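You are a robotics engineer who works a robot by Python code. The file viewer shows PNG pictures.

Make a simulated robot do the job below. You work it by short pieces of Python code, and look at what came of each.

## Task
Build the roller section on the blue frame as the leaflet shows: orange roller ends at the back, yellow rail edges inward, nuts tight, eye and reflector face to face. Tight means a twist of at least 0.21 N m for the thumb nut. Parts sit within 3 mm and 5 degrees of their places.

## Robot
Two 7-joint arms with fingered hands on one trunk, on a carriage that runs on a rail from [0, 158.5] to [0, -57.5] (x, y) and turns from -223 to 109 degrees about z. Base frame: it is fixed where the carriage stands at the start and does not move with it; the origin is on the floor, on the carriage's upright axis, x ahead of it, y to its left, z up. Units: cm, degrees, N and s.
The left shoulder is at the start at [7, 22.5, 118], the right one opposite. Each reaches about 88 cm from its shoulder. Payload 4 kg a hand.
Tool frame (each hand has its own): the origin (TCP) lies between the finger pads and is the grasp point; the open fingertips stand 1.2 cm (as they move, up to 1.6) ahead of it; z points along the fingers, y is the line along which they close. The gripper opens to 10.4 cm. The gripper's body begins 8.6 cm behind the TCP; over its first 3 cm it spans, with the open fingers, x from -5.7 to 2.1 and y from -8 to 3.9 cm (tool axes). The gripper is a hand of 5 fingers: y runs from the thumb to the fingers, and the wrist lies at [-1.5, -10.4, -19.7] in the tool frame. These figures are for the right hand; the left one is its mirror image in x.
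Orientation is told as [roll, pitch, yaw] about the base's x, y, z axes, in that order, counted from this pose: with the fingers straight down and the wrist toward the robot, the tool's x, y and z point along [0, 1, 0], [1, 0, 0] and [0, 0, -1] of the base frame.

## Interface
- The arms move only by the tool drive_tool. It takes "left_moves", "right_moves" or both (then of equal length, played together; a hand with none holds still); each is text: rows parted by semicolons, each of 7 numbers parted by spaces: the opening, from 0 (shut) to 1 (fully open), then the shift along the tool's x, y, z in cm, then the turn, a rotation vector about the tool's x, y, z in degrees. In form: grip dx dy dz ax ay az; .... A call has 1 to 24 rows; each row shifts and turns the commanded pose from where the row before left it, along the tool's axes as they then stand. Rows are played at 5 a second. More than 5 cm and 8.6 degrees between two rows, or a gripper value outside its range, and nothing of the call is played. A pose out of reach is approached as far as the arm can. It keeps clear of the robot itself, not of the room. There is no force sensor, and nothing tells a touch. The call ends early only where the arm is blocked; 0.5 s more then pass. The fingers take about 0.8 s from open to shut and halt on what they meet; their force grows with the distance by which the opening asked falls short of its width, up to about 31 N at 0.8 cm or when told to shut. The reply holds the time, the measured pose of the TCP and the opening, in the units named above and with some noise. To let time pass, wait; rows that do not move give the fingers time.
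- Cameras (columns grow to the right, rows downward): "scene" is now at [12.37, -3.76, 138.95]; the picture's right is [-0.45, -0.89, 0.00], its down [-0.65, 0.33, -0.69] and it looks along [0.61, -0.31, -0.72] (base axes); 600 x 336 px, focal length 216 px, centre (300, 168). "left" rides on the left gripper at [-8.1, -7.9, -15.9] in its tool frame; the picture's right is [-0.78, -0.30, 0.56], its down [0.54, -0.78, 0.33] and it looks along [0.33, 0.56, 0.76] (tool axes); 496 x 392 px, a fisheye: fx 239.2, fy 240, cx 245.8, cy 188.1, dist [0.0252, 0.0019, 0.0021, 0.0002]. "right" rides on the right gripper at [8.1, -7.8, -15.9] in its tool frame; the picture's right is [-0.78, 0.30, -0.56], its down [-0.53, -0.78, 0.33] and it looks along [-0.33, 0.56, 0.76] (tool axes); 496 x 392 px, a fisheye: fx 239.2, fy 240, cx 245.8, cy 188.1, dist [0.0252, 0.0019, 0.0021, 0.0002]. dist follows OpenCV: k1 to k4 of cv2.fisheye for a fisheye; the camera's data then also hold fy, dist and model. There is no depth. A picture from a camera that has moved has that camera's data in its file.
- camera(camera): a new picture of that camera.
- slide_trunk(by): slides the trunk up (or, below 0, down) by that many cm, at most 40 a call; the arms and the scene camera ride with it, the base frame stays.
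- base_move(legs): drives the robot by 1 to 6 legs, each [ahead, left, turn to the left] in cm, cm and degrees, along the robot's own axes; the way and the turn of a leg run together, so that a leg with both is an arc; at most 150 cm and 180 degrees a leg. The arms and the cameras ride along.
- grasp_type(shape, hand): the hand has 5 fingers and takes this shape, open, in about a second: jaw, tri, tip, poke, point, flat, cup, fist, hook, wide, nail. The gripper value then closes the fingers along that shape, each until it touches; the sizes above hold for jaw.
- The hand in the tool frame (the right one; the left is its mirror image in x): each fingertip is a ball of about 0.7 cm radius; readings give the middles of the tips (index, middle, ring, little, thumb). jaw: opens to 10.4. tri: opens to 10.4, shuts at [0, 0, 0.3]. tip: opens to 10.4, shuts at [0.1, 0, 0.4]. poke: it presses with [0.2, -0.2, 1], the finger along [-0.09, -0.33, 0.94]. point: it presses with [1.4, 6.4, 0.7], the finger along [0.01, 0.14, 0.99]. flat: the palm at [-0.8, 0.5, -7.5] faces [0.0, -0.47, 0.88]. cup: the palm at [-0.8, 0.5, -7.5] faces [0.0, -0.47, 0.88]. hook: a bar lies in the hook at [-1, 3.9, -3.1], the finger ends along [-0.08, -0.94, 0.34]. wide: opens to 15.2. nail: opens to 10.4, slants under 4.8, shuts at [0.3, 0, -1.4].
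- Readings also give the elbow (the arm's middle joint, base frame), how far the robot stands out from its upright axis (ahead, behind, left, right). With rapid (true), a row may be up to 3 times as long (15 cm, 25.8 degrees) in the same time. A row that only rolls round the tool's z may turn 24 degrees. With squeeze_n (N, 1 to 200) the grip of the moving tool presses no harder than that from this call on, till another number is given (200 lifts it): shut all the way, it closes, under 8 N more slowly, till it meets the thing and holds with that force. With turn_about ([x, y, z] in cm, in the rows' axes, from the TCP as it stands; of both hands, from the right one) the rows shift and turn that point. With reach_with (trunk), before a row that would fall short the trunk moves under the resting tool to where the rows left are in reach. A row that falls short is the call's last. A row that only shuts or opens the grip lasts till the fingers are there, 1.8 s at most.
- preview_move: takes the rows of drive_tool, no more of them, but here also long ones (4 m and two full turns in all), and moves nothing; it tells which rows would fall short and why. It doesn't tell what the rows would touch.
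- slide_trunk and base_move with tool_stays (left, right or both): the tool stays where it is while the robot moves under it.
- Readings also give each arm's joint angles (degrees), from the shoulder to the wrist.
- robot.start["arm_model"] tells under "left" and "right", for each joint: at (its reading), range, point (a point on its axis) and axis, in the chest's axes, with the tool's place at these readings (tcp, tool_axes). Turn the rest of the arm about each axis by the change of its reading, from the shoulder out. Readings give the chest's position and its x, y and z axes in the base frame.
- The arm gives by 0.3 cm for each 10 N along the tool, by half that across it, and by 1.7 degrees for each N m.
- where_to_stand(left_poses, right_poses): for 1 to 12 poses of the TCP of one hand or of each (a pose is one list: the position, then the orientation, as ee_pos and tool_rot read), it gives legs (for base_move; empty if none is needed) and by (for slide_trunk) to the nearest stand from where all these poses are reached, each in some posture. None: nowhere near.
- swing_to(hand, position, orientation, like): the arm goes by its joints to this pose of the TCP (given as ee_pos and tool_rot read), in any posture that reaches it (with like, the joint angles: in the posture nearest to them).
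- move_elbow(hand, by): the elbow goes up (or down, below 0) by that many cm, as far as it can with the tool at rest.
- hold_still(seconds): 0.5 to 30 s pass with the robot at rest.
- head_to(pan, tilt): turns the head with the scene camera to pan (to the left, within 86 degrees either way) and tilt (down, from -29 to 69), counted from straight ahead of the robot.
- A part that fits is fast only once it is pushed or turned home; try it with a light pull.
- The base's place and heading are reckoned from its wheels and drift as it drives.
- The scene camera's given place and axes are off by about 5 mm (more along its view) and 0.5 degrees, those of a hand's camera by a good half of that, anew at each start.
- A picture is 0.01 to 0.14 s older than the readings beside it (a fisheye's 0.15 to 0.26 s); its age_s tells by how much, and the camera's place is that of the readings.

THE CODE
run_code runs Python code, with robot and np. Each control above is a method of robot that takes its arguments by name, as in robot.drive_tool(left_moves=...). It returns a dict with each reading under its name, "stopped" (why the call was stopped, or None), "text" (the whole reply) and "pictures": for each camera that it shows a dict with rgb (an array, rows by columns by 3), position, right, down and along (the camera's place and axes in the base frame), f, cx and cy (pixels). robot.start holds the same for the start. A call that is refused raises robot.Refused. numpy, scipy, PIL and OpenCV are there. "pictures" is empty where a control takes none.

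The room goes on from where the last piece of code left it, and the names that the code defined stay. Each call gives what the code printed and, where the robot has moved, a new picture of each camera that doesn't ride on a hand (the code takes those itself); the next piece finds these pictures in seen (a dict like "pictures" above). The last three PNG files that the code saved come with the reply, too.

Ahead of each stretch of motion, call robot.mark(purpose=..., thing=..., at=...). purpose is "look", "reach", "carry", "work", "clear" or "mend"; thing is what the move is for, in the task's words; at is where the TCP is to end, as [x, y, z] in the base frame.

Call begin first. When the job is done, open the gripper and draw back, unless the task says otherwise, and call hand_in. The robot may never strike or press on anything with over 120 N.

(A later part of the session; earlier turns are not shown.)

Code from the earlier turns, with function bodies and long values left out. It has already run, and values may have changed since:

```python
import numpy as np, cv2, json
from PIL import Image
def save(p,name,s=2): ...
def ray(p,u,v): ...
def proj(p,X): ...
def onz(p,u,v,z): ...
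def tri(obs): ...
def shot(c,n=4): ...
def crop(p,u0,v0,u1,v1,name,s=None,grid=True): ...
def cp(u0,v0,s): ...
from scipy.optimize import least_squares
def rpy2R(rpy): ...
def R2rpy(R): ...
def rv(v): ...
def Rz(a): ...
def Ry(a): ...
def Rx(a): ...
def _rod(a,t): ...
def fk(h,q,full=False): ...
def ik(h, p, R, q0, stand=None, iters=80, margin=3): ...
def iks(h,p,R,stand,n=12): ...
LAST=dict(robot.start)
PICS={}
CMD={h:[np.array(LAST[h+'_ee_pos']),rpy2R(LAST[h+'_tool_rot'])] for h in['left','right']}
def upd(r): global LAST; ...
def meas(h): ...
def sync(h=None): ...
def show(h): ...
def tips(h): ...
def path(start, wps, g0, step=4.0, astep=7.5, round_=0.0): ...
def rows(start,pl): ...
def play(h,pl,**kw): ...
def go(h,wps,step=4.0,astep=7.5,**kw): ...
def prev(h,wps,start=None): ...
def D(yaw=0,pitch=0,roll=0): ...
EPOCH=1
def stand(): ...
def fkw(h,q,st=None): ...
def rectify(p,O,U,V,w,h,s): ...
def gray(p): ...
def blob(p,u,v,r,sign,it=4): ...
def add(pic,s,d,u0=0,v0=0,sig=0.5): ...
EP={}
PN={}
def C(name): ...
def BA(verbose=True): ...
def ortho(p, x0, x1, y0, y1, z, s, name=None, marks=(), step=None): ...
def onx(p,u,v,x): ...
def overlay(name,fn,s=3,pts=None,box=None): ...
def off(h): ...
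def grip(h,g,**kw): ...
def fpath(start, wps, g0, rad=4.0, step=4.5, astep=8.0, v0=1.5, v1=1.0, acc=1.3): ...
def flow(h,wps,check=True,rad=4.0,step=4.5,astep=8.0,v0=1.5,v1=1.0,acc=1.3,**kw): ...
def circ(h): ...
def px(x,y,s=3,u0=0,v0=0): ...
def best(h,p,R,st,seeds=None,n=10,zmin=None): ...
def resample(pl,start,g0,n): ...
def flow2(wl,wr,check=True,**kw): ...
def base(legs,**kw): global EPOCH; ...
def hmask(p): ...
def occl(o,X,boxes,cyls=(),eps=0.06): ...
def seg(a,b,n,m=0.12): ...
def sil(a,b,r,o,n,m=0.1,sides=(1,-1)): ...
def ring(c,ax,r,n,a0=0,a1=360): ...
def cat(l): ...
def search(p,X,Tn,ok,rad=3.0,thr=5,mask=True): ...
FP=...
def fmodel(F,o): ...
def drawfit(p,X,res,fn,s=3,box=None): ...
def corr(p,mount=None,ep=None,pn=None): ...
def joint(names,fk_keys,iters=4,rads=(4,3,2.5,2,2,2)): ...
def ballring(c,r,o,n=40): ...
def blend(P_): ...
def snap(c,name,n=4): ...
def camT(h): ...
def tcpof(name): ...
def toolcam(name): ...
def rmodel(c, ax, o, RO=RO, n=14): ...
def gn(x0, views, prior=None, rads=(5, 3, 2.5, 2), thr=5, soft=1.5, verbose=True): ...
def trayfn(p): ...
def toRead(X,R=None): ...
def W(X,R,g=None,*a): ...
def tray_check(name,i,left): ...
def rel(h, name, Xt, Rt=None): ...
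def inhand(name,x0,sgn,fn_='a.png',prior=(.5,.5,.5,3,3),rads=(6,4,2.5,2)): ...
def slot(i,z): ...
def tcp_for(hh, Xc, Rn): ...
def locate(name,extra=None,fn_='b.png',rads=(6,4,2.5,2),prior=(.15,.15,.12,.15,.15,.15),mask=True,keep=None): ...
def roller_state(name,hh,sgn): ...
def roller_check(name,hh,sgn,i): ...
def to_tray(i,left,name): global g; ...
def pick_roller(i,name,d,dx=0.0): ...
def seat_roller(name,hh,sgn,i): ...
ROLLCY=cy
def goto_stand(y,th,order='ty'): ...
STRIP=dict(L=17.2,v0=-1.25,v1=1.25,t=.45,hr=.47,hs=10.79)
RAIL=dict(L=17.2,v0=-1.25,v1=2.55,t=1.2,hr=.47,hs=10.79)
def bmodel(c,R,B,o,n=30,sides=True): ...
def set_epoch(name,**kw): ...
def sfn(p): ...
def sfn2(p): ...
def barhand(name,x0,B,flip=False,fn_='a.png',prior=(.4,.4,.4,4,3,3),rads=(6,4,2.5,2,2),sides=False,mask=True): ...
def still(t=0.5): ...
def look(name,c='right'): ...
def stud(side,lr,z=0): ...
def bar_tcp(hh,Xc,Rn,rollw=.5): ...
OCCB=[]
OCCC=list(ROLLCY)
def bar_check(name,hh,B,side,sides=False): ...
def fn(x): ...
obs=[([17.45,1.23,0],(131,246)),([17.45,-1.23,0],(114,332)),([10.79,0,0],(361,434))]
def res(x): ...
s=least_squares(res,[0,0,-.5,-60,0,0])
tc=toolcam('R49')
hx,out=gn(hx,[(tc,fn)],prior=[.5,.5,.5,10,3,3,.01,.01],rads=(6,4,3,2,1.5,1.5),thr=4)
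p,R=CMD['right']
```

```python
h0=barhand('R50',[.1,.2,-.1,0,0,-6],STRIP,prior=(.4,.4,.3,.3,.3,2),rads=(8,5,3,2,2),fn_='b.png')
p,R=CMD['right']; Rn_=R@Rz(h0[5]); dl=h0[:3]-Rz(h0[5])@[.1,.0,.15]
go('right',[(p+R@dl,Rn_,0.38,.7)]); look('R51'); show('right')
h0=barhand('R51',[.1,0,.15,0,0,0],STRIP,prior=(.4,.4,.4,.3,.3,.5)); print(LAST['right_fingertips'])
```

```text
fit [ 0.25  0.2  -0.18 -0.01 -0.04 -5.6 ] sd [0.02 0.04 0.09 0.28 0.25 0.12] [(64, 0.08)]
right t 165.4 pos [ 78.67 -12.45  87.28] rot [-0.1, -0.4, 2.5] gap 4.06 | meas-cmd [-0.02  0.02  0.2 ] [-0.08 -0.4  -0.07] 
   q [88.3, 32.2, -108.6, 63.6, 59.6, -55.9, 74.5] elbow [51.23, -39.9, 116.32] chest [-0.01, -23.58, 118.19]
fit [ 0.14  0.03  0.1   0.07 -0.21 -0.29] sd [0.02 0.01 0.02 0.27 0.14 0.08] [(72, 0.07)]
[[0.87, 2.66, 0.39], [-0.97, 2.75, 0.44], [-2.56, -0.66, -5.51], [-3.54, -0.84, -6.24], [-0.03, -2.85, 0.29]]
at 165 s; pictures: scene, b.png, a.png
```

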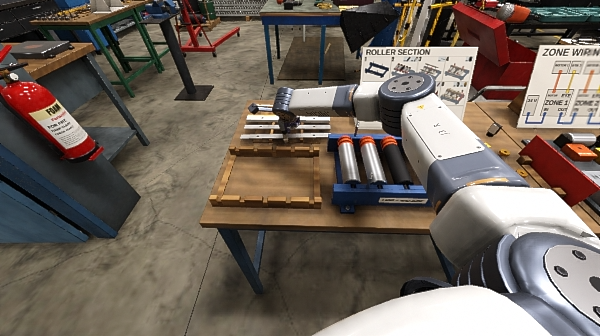

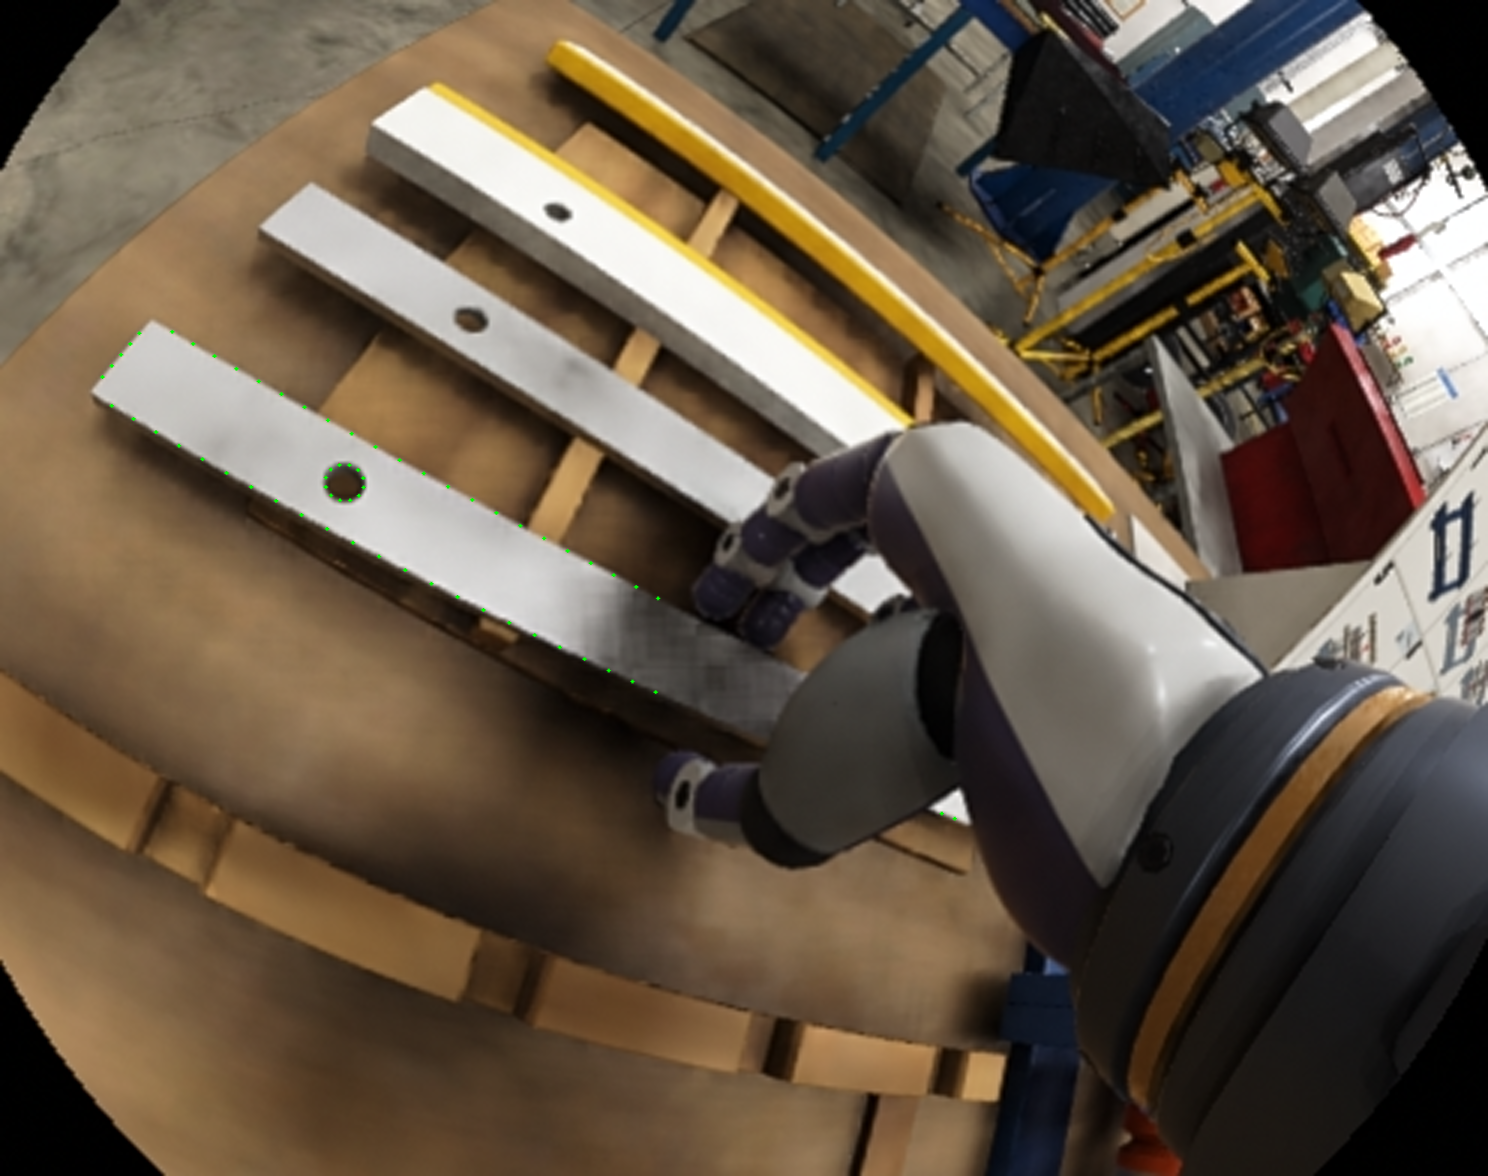

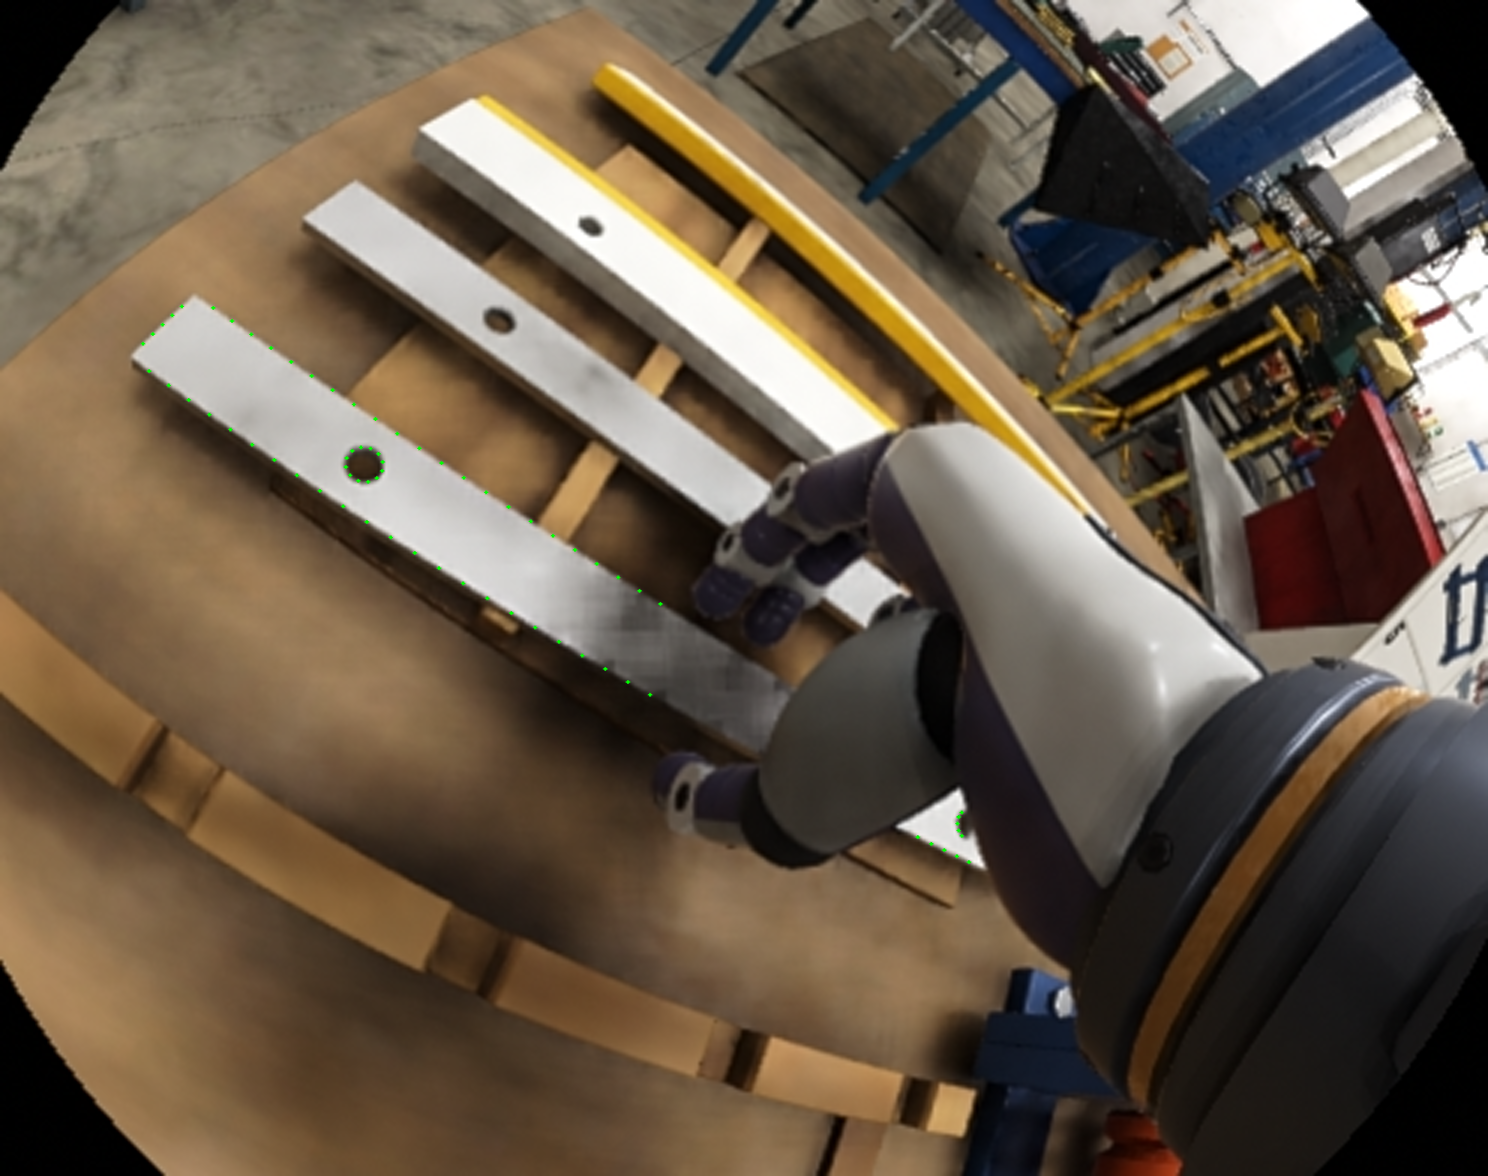

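```python
robot.mark(purpose='mend',thing='first keeper strip, gripped anew',at=[78.7,-12.5,88.5])
grip('right',0.165,squeeze_n=7); look('R52'); show('right'); print(LAST['right_fingertips'])
h0=barhand('R52',h0,STRIP,fn_='b.png',prior=(.3,.3,.3,3,1,2))
p=CMD['right'][0]
go('right',[(p+[0,0,1.2],None,0.165,.6)]); look('R53'); print(LAST['time'],LAST['right_finger_gap'],LAST['right_fingertips'])
h1=barhand('R53',h0,STRIP,prior=(.3,.3,.3,3,1,2))
still(2.5); snap('right','R54'); print(LAST['time'],LAST['right_finger_gap'],LAST['right_fingertips'])
h1=barhand('R54',h1,STRIP,prior=(.3,.3,.3,3,1,2))
```

```text
right t 167.5 pos [ 78.68 -12.44  87.27] rot [-0.1, -0.4, 2.5] gap 1.93 | meas-cmd [-0.01  0.03  0.19] [-0.08 -0.4  -0.07] 
   q [88.3, 32.2, -108.6, 63.6, 59.5, -55.9, 74.6] elbow [51.23, -39.9, 116.32] chest [-0.01, -23.57, 118.19]
[[0.92, 1.66, 0.33], [-0.95, 1.78, 0.34], [-2.44, -0.65, -6.31], [-3.58, -0.68, -6.84], [0.05, -1.85, 0.26]]
fit [ 0.18  0.01  0.1   0.34 -0.23  0.25] sd [0.02 0.01 0.02 0.62 0.16 0.09] [(73, 0.06)]
168.9 1.86 [[0.92, 1.66, 0.33], [-0.95, 1.78, 0.34], [-2.56, -0.49, -6.53], [-3.68, -0.56, -7.12], [0.05, -1.85, 0.26]]
fit [ 0.16 -0.01  0.12  0.91 -0.47 -0.34] sd [0.02 0.02 0.02 0.62 0.16 0.09] [(72, 0.05)]
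171.4 1.86 [[0.92, 1.66, 0.33], [-0.95, 1.78, 0.34], [-2.56, -0.49, -6.53], [-3.68, -0.56, -7.12], [0.05, -1.85, 0.26]]
fit [ 0.16 -0.01  0.12  0.89 -0.55 -0.33] sd [0.02 0.02 0.02 0.62 0.16 0.09] [(72, 0.07)]
at 171 s; pictures: scene, b.png, a.png
```

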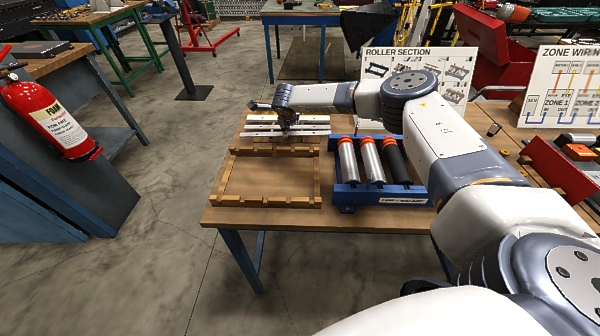

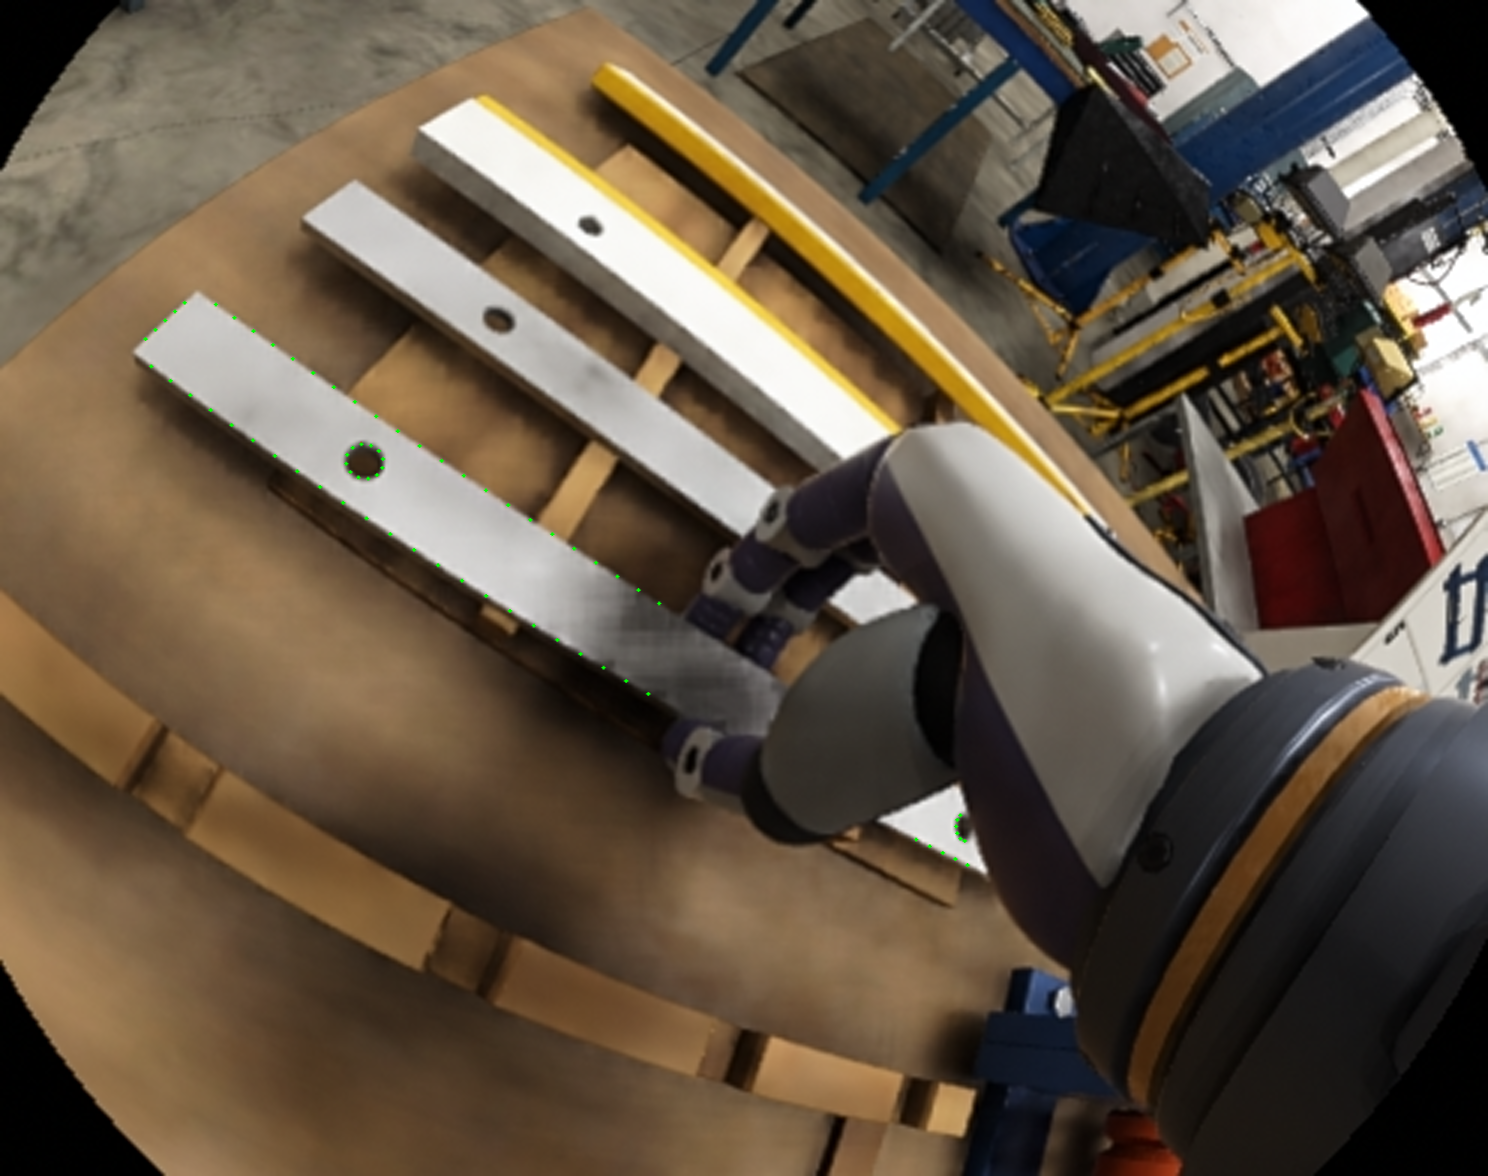

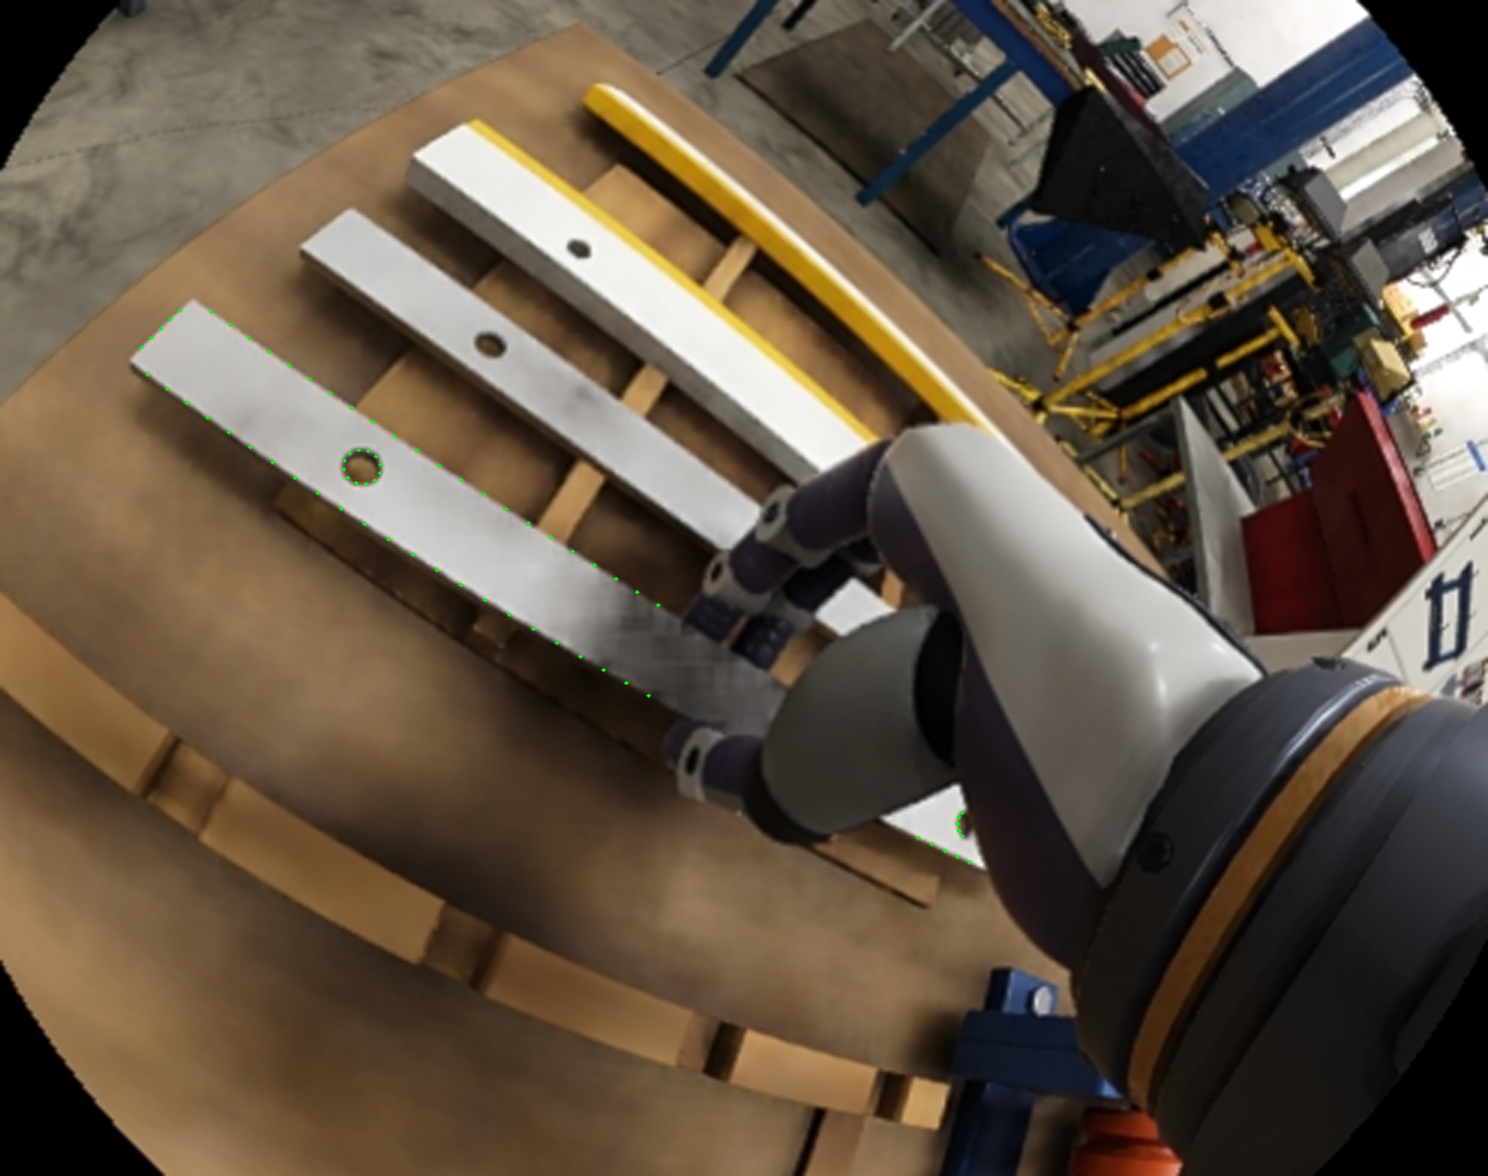

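```python
import inspect
print(FP,STRIP,RAIL,OCCB,OCCC,ROLLCY)
Image.fromarray(cv2.resize(PICS['R54']['rgb'],None,fx=2,fy=2,interpolation=cv2.INTER_CUBIC)).save('a.png')
snap('scene','S55'); Image.fromarray(cv2.resize(PICS['S55']['rgb'],None,fx=2,fy=2,interpolation=cv2.INTER_CUBIC)).save('b.png')
```

```text
{'xc': np.float64(61.01533698796387), 'yc': np.float64(-47.852218148358645), 'zt': np.float64(92.3963143942373), 'yaw': np.float64(-0.008454310145414088), 'wi': np.float64(10.083755183667298), 'wm': np.float64(11.502157030492592), 'wo': np.float64(12.632611818706444), 'yl': np.float64(19.831998653412207), 'yr': np.float64(-27.02466144229517), 'pitch': np.float64(7.195321153367625), 'sw': np.float64(1.5652645234478375), 'sd': np.float64(1.3504493664565824), 'ey': np.float64(-25.04984705070745), 'ew': np.float64(0.7446727359378097), 'c1': np.float64(15.427276247938481), 'c2': np.float64(-22.571752989522533), 'cw': np.float64(1.8660543452178988), 'cz': np.float64(86.10839646704126), 'cx': 15.0, 'sx': np.float64(11.369287110693417), 'sy': np.float64(10.787318694798165), 'sr': np.float64(0.3807633698777243), 'sz': 98.2, 'tab': np.float64(84.710209708947), 'tx': np.float64(42.134059841999346)} {'L': 17.45, 'v0': -1.22, 'v1': 1.22, 't': 0.5, 'hr': 0.47, 'hs': 10.79} {'L': 17.2, 'v0': -1.25, 'v1': 2.55, 't': 1.2, 'hr': 0.47, 'hs': 10.79} [] [(array([ 51.21533699, -33.46157584,  91.62      ]), array([ 70.81533699, -33.46157584,  91.62      ]), 2.5), (array([ 49.61533699, -33.46157584,  91.62      ]), array([ 72.41533699, -33.46157584,  91.62      ]), 0.75), (array([ 51.21533699, -40.65689699,  91.62      ]), array([ 70.81533699, -40.65689699,  91.62      ]), 2.5), (array([ 49.61533699, -40.65689699,  91.62      ]), array([ 72.41533699, -40.65689699,  91.62      ]), 0.75), (array([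 51.21533699, -47.85221815,  91.62      ]), array([ 70.81533699, -47.85221815,  91.62      ]), 2.5), (array([ 49.61533699, -47.85221815,  91.62      ]), array([ 72.41533699, -47.85221815,  91.62      ]), 0.75), (array([ 51.21533699, -55.0475393 ,  91.62      ]), array([ 70.81533699, -55.0475393 ,  91.62      ]), 2.5), (array([ 49.61533699, -55.0475393 ,  91.62      ]), array([ 72.41533699, -55.0475393 ,  91.62      ]), 0.75), (array([ 51.21533699, -62.24286046,  91.62      ]), array([ 70.81533699, -62.24286046,  91.62      ]), 2.5), (array([ 49.61533699, -62.24286046,  91.62      ]), array([ 72.41533699, -62.24286046,  91.62      ]), 0.75)] [(array([ 51.21533699, -33.46157584,  91.62      ]), array([ 70.81533699, -33.46157584,  91.62      ]), 2.5), (array([ 49.61533699, -33.46157584,  91.62      ]), array([ 72.41533699, -33.46157584,  91.62      ]), 0.75), (array([ 51.21533699, -40.65689699,  91.62      ]), array([ 70.81533699, -40.65689699,  91.62      ]), 2.5), (array([ 49.61533699, -40.65689699,  91.62      ]), array([ 72.41533699, -40.65689699,  91.62      ]), 0.75), (array([ 51.21533699, -47.85221815,  91.62      ]), array([ 70.81533699, -47.85221815,  91.62      ]), 2.5), (array([ 49.61533699, -47.85221815,  91.62      ]), array([ 72.41533699, -47.85221815,  91.62      ]), 0.75), (array([ 51.21533699, -55.0475393 ,  91.62      ]), array([ 70.81533699, -55.0475393 ,  91.62      ]), 2.5), (array([ 49.61533699, -55.0475393 ,  91.62      ]), array([ 72.41533699, -55.0475393 ,  91.62      ]), 0.75), (array([ 51.21533699, -62.24286046,  91.62      ]), array([ 70.81533699, -62.24286046,  91.62      ]), 2.5), (array([ 49.61533699, -62.24286046,  91.62      ]), array([ 72.41533699, -62.24286046,  91.62      ]), 0.75)]
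at 171 s; pictures: a.png, b.png
```

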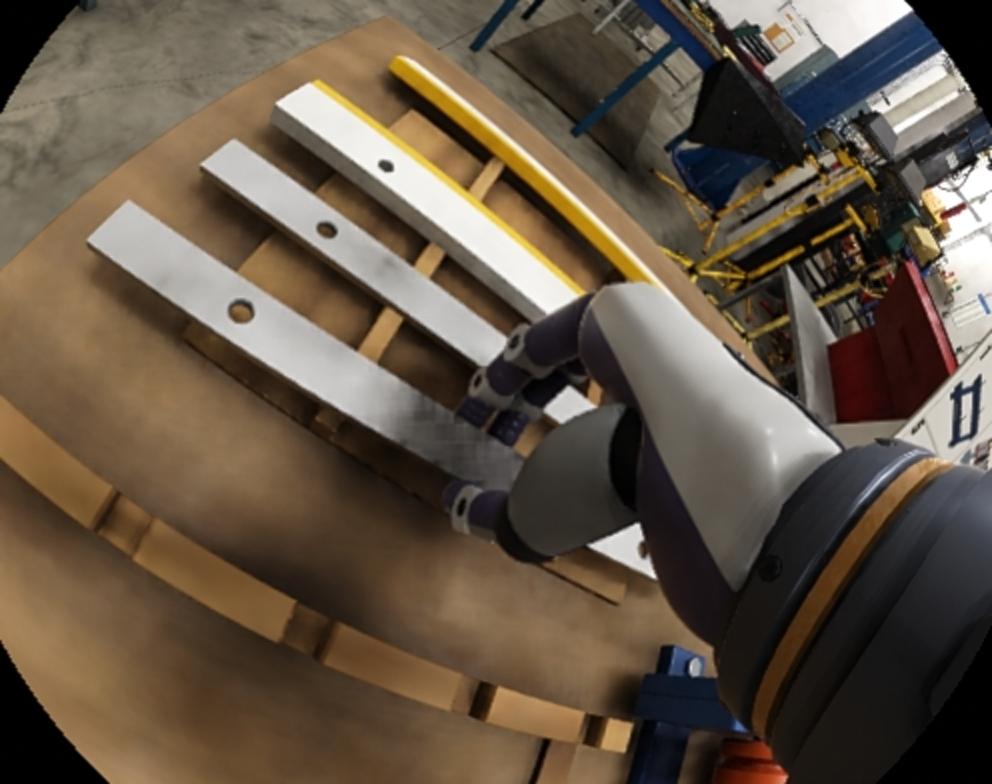

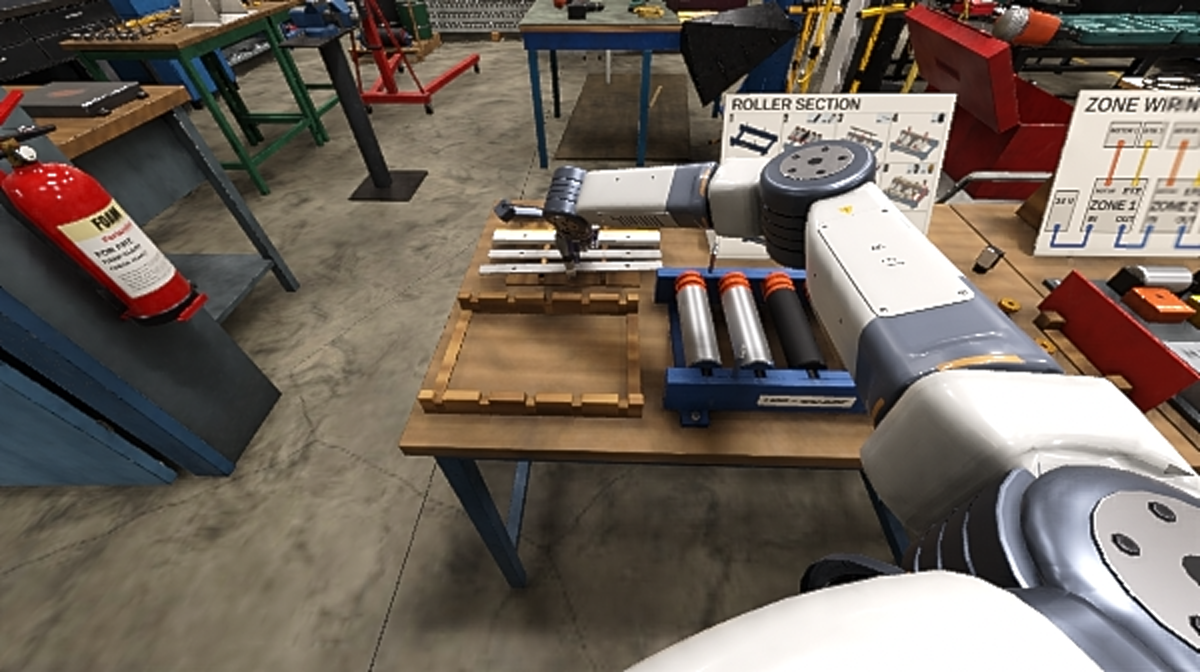

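```python
show('right'); print(CMD['right'][0],h1,EP,EPOCH, stand())
print(tcpof('R54'))
x,R=bar_tcp(h1,stud(1,0,99.7),D(0)); print(x,R2rpy(R)); print(toRead(x,R))
print([k for k in LAST.keys()])
```

```text
right t 171.4 pos [ 78.61 -12.4   88.4 ] rot [-0.1, -0.4, 2.5] gap 1.86 | meas-cmd [-0.08  0.07  0.12] [-0.08 -0.4  -0.07] 
   q [89.2, 32.5, -108.0, 64.3, 60.0, -57.1, 73.9] elbow [50.95, -40.08, 117.14] chest [0.0, -23.57, 118.19]
[ 78.69340665 -12.47124681  88.2776611 ] [ 0.16326234 -0.00547709  0.11938022  0.88681904 -0.55402771 -0.3282537 ] {0: array([-0.10297434, -0.1501807 ,  0.05780395]), 1: array([0., 0., 0.]), 2: array([-0.02002048, -0.00639886,  0.02872838]), 3: array([ 0.03064471, -0.02471451,  0.02872838])} 3 (-23.57, np.float64(29.189836468247268), 118.19)
(array([ 78.7072713 , -12.36172355,  88.38773583]), array([[-0.04380175,  0.99902034,  0.00630683],
       [ 0.99903998,  0.04380541, -0.00044349],
       [-0.00071932,  0.00628135, -0.99998001]]))
[ 72.38824457 -48.01665344  99.81783105] [ 0.55530586 -0.44181312 -0.33039893]
(array([ 72.34534549, -48.02821631,  99.81783105]), array([[ 0.00619289,  0.99995063,  0.00777125],
       [ 0.99993386, -0.00626773,  0.00964324],
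       [ 0.00969148,  0.00771102, -0.9999233 ]]))
['stopped', 'text', 'time', 'left_ee_pos', 'left_tool_rot', 'left_finger_gap', 'left_shape', 'left_fingertips', 'left_joint angles', 'left_elbow', 'right_ee_pos', 'right_tool_rot', 'right_finger_gap', 'right_shape', 'right_fingertips', 'right_joint angles', 'right_elbow', 'trunk travel left (down, up)', 'robot x, y, heading', 'stands out', 'chest position', 'chest axes', 'head pan, tilt', 'pictures', 'arm_model', "right joints allow a turn about the tool's z of", "left joints allow a turn about the tool's z of"]
at 171 s; pictures: none, as the robot has not moved
```

```python
x,R=bar_tcp(h1,stud(1,0,99.6),D(0))
robot.mark(purpose='carry',thing='keeper strip',at=[72.4,-48.0,95.0])
flow('right',[W([78.5,-13.5,99.5],D(2),0.165,6),W(x+[0,1.0,2.5],R,0.165,3),W(x,R,0.165)],step=3.5,astep=6,v0=0.8,v1=0.6,acc=0.7)
look('R56'); show('right')
hh,e=bar_check('R56',h1,STRIP,1); print(hh.round(2),PN['R56'].round(2))
```

```text
right t 175.9 pos [ 72.57 -47.96 100.13] rot [0.2, -0.7, 0.0] gap 2.16 | meas-cmd [0.22 0.07 0.41] [-0.36 -0.26  0.36] 
   q [105.0, 89.0, -103.0, 99.2, 65.1, -63.5, 45.1] elbow [35.63, -68.25, 118.5] chest [-0.01, -23.61, 118.25]
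fit [ 0.16 -0.09 -0.05  0.88 -1.2   1.69] sd [0.02 0.03 0.05 0.66 0.19 0.11] [(72, 0.28)]
fit [-0.16 -0.09 -0.07  0.06 -0.   -0.05] sd [0.03 0.04 0.03 0.09 0.13 0.05] [(31, 0.09)]
left hole-stud [ 0.33 -0.02  1.17] right hole-stud [-0.32 -0.01  1.52]
[ 0.16 -0.09 -0.05  0.88 -1.2   1.69] [-0.16 -0.09 -0.07  0.06 -0.   -0.05]
at 176 s; pictures: scene, a.png, b.png
```

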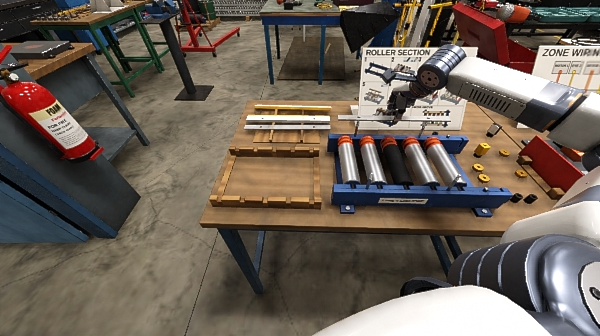

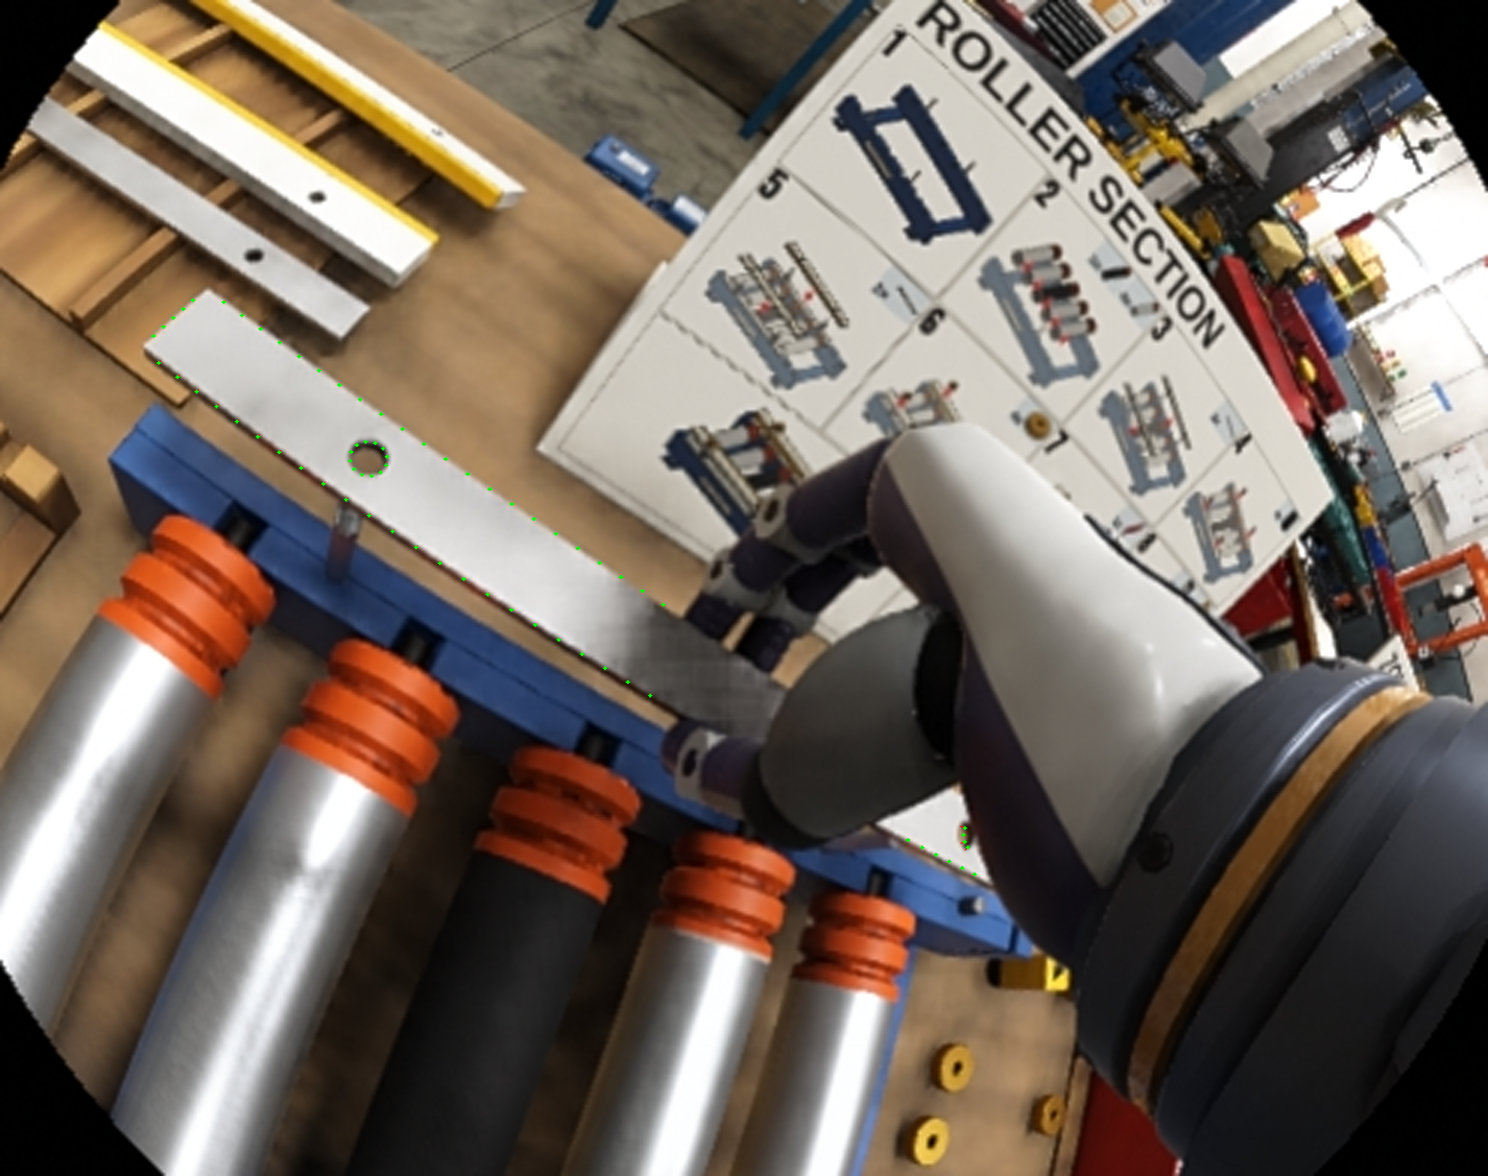

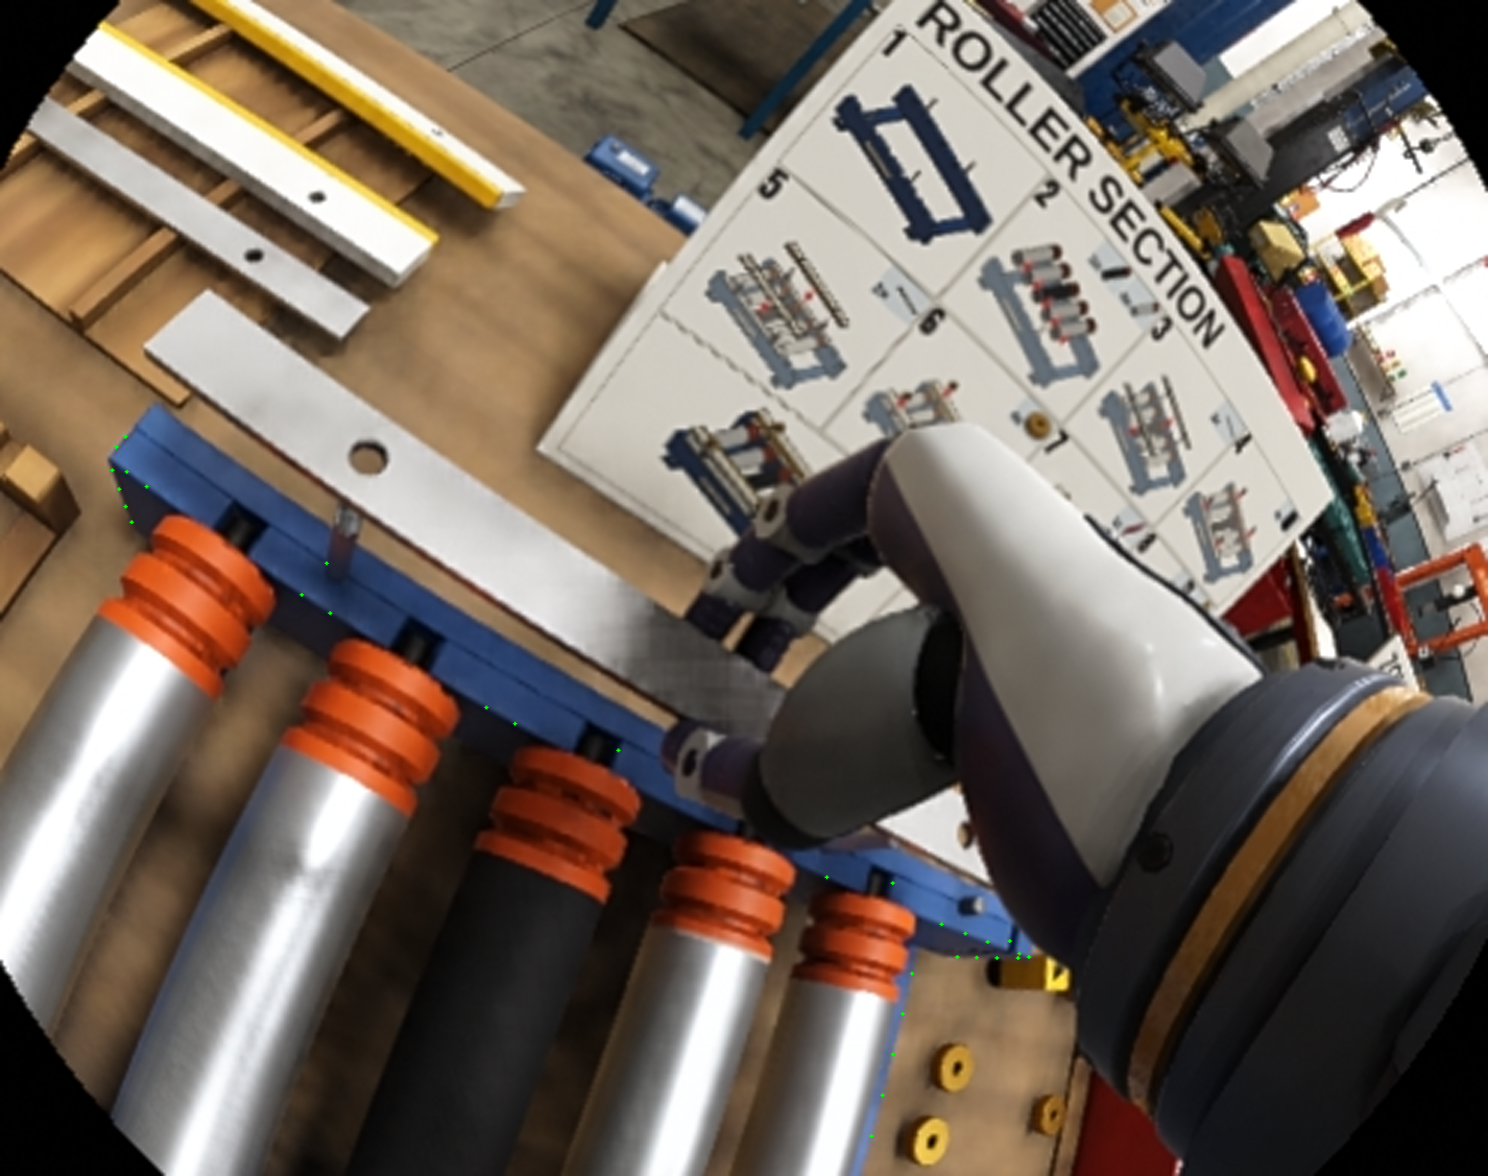

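```python
print(LAST['right_fingertips'], PICS['R54']['read']['right_fingertips'])
def barpts(c,Rb,B,side):
    P={}
    for lr in(1,-1):
        a=np.linspace(0,2*np.pi,25)
        P['s%d'%lr]=stud(side,lr,FP['sz'])+FP['sr']*np.c_[np.cos(a),np.sin(a),0*a]
        P['b%d'%lr]=stud(side,lr,FP['zt'])+FP['sr']*np.c_[np.cos(a),np.sin(a),0*a]
        P['h%d'%lr]=c+(np.array([lr*B['hs'],0,0])+B['hr']*np.c_[np.cos(a),np.sin(a),0*a])@Rb.T
    return P
t,R=tcpof('R56'); c=t+R@hh[:3]; Rb=R@rv(hh[3:])
overlay('R56','a.png',10,barpts(c,Rb,STRIP,1),(85,135,155,205))
overlay('R56','b.png',10,barpts(c,Rb,STRIP,1),(270,250,350,320))
```

```text
[[0.91, 1.64, 0.4], [-0.87, 1.59, 0.29], [-2.56, -0.49, -6.53], [-3.68, -0.56, -7.12], [-0.03, -1.86, 0.25]] [[0.92, 1.66, 0.33], [-0.95, 1.78, 0.34], [-2.56, -0.49, -6.53], [-3.68, -0.56, -7.12], [0.05, -1.85, 0.26]]
at 176 s; pictures: a.png, b.png
```

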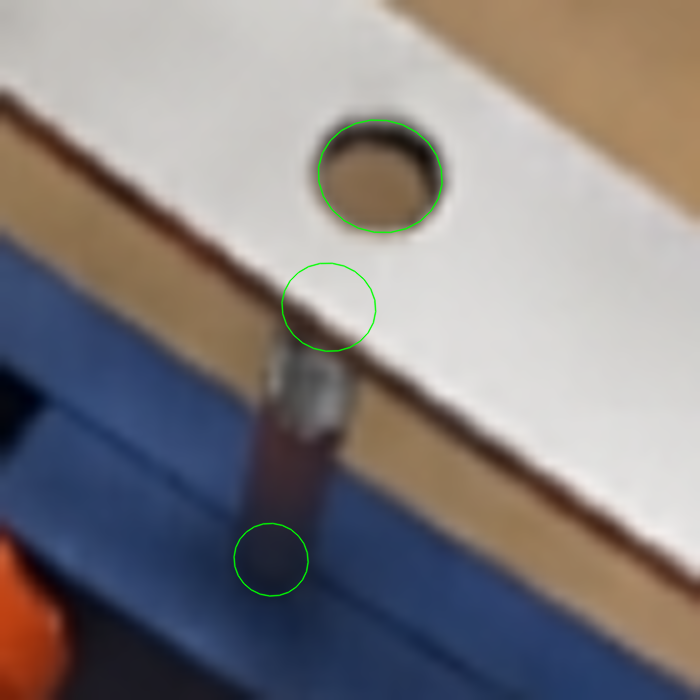

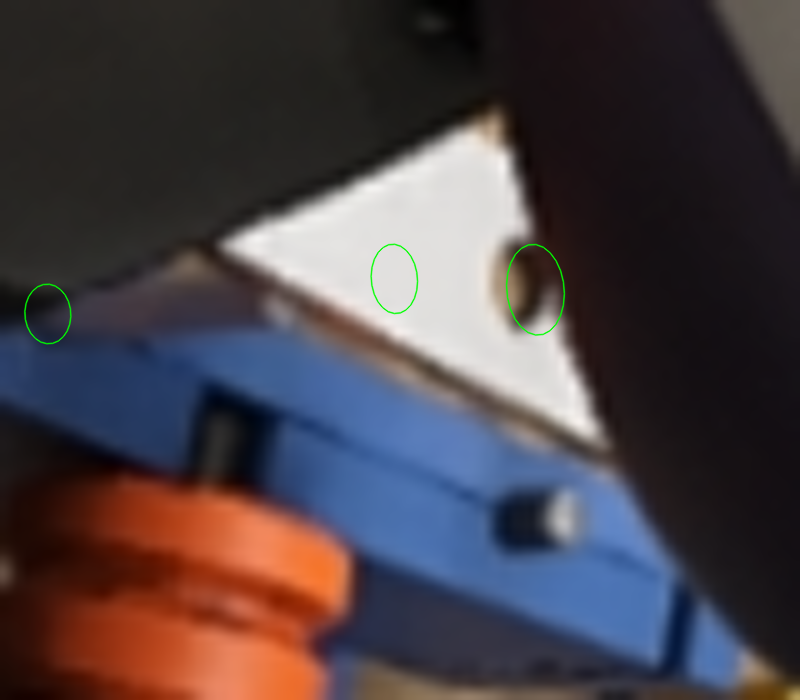

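```python
def locate2(name,bars=(),boxes=(),cyls=(),fn_='b.png',rads=(5,3,2,2),prior=(.2,.2,.15,.2,.2,.2),keep=None,m=.25,more=None):
    P_=PICS[name]; p0=C(name); o=p0['position']; X,Tn,oc=fmodel(FP,o); vis=~occl(*oc)
    vis&=~occl(o,X,[(np.array(a)-m,np.array(b)+m) for a,b in boxes],[(a,b,r+m*.5) for a,b,r in list(cyls)+list(ROLLCY)],.06)
    if more is not None:
        X2,T2,v2=more(o); X=np.r_[X,X2]; Tn=np.r_[Tn,T2]; vis=np.r_[vis,v2]
    for c,Rb,B in bars:
        vis&=~occl(Rb.T@(o-c),(X-c)@Rb,[([-B['L']-m,B['v0']-m,-m*.4],[B['L']+m,B['v1']+m,B['t']+m*.4])],(),.06)
    if keep is not None: vis&=keep(X)
    x,out=gn(np.zeros(6),[(lambda x:corr(P_,pn=x),lambda x:(X,Tn,vis),True)],prior=prior,rads=rads); PN[name]=x
    if fn_: drawfit(*out[0],fn_)
    return x
FIXB=[]; FIXC=[]; FIXBAR=[]
def bar_check(name,hh,B,side,sides=False,prior=(.2,.2,.25,2,1.5,2),more=None):
    hh=barhand(name,hh,B,prior=prior,sides=sides,rads=(5,4,3,2,2))
    def st():
        t,R=tcpof(name); return t+R@hh[:3],R@rv(hh[3:])
    c,Rb=st(); locate2(name,[(c,Rb,B)]+FIXBAR,FIXB,FIXC,more=more); c,Rb=st()
    e=[c+Rb@[lr*B['hs'],0,B['t']]-stud(side,lr,FP['sz']) for lr in(1,-1)]
    print('left hole-stud',e[0].round(2),'right hole-stud',e[1].round(2)); return hh,e,c,Rb
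h2=hh.copy(); h2[4]=-.5
hh,e,c,Rb=bar_check('R56',h2,STRIP,1); print(hh.round(2),PN['R56'].round(2))
overlay('R56','c.png',10,barpts(c,Rb,STRIP,1),(270,250,350,320))
```

```text
fit [ 0.18 -0.04  0.08  0.56 -0.88  1.56] sd [0.02 0.01 0.02 0.59 0.17 0.09] [(74, 0.07)]
fit [-0.16 -0.07 -0.09 -0.02 -0.03 -0.05] sd [0.03 0.02 0.02 0.07 0.16 0.04] [(77, 0.09)]
left hole-stud [0.37 0.01 1.07] right hole-stud [-0.24  0.02  1.33]
[ 0.18 -0.04  0.08  0.56 -0.88  1.56] [-0.16 -0.07 -0.09 -0.02 -0.03 -0.05]
at 176 s; pictures: a.png, b.png, c.png
```

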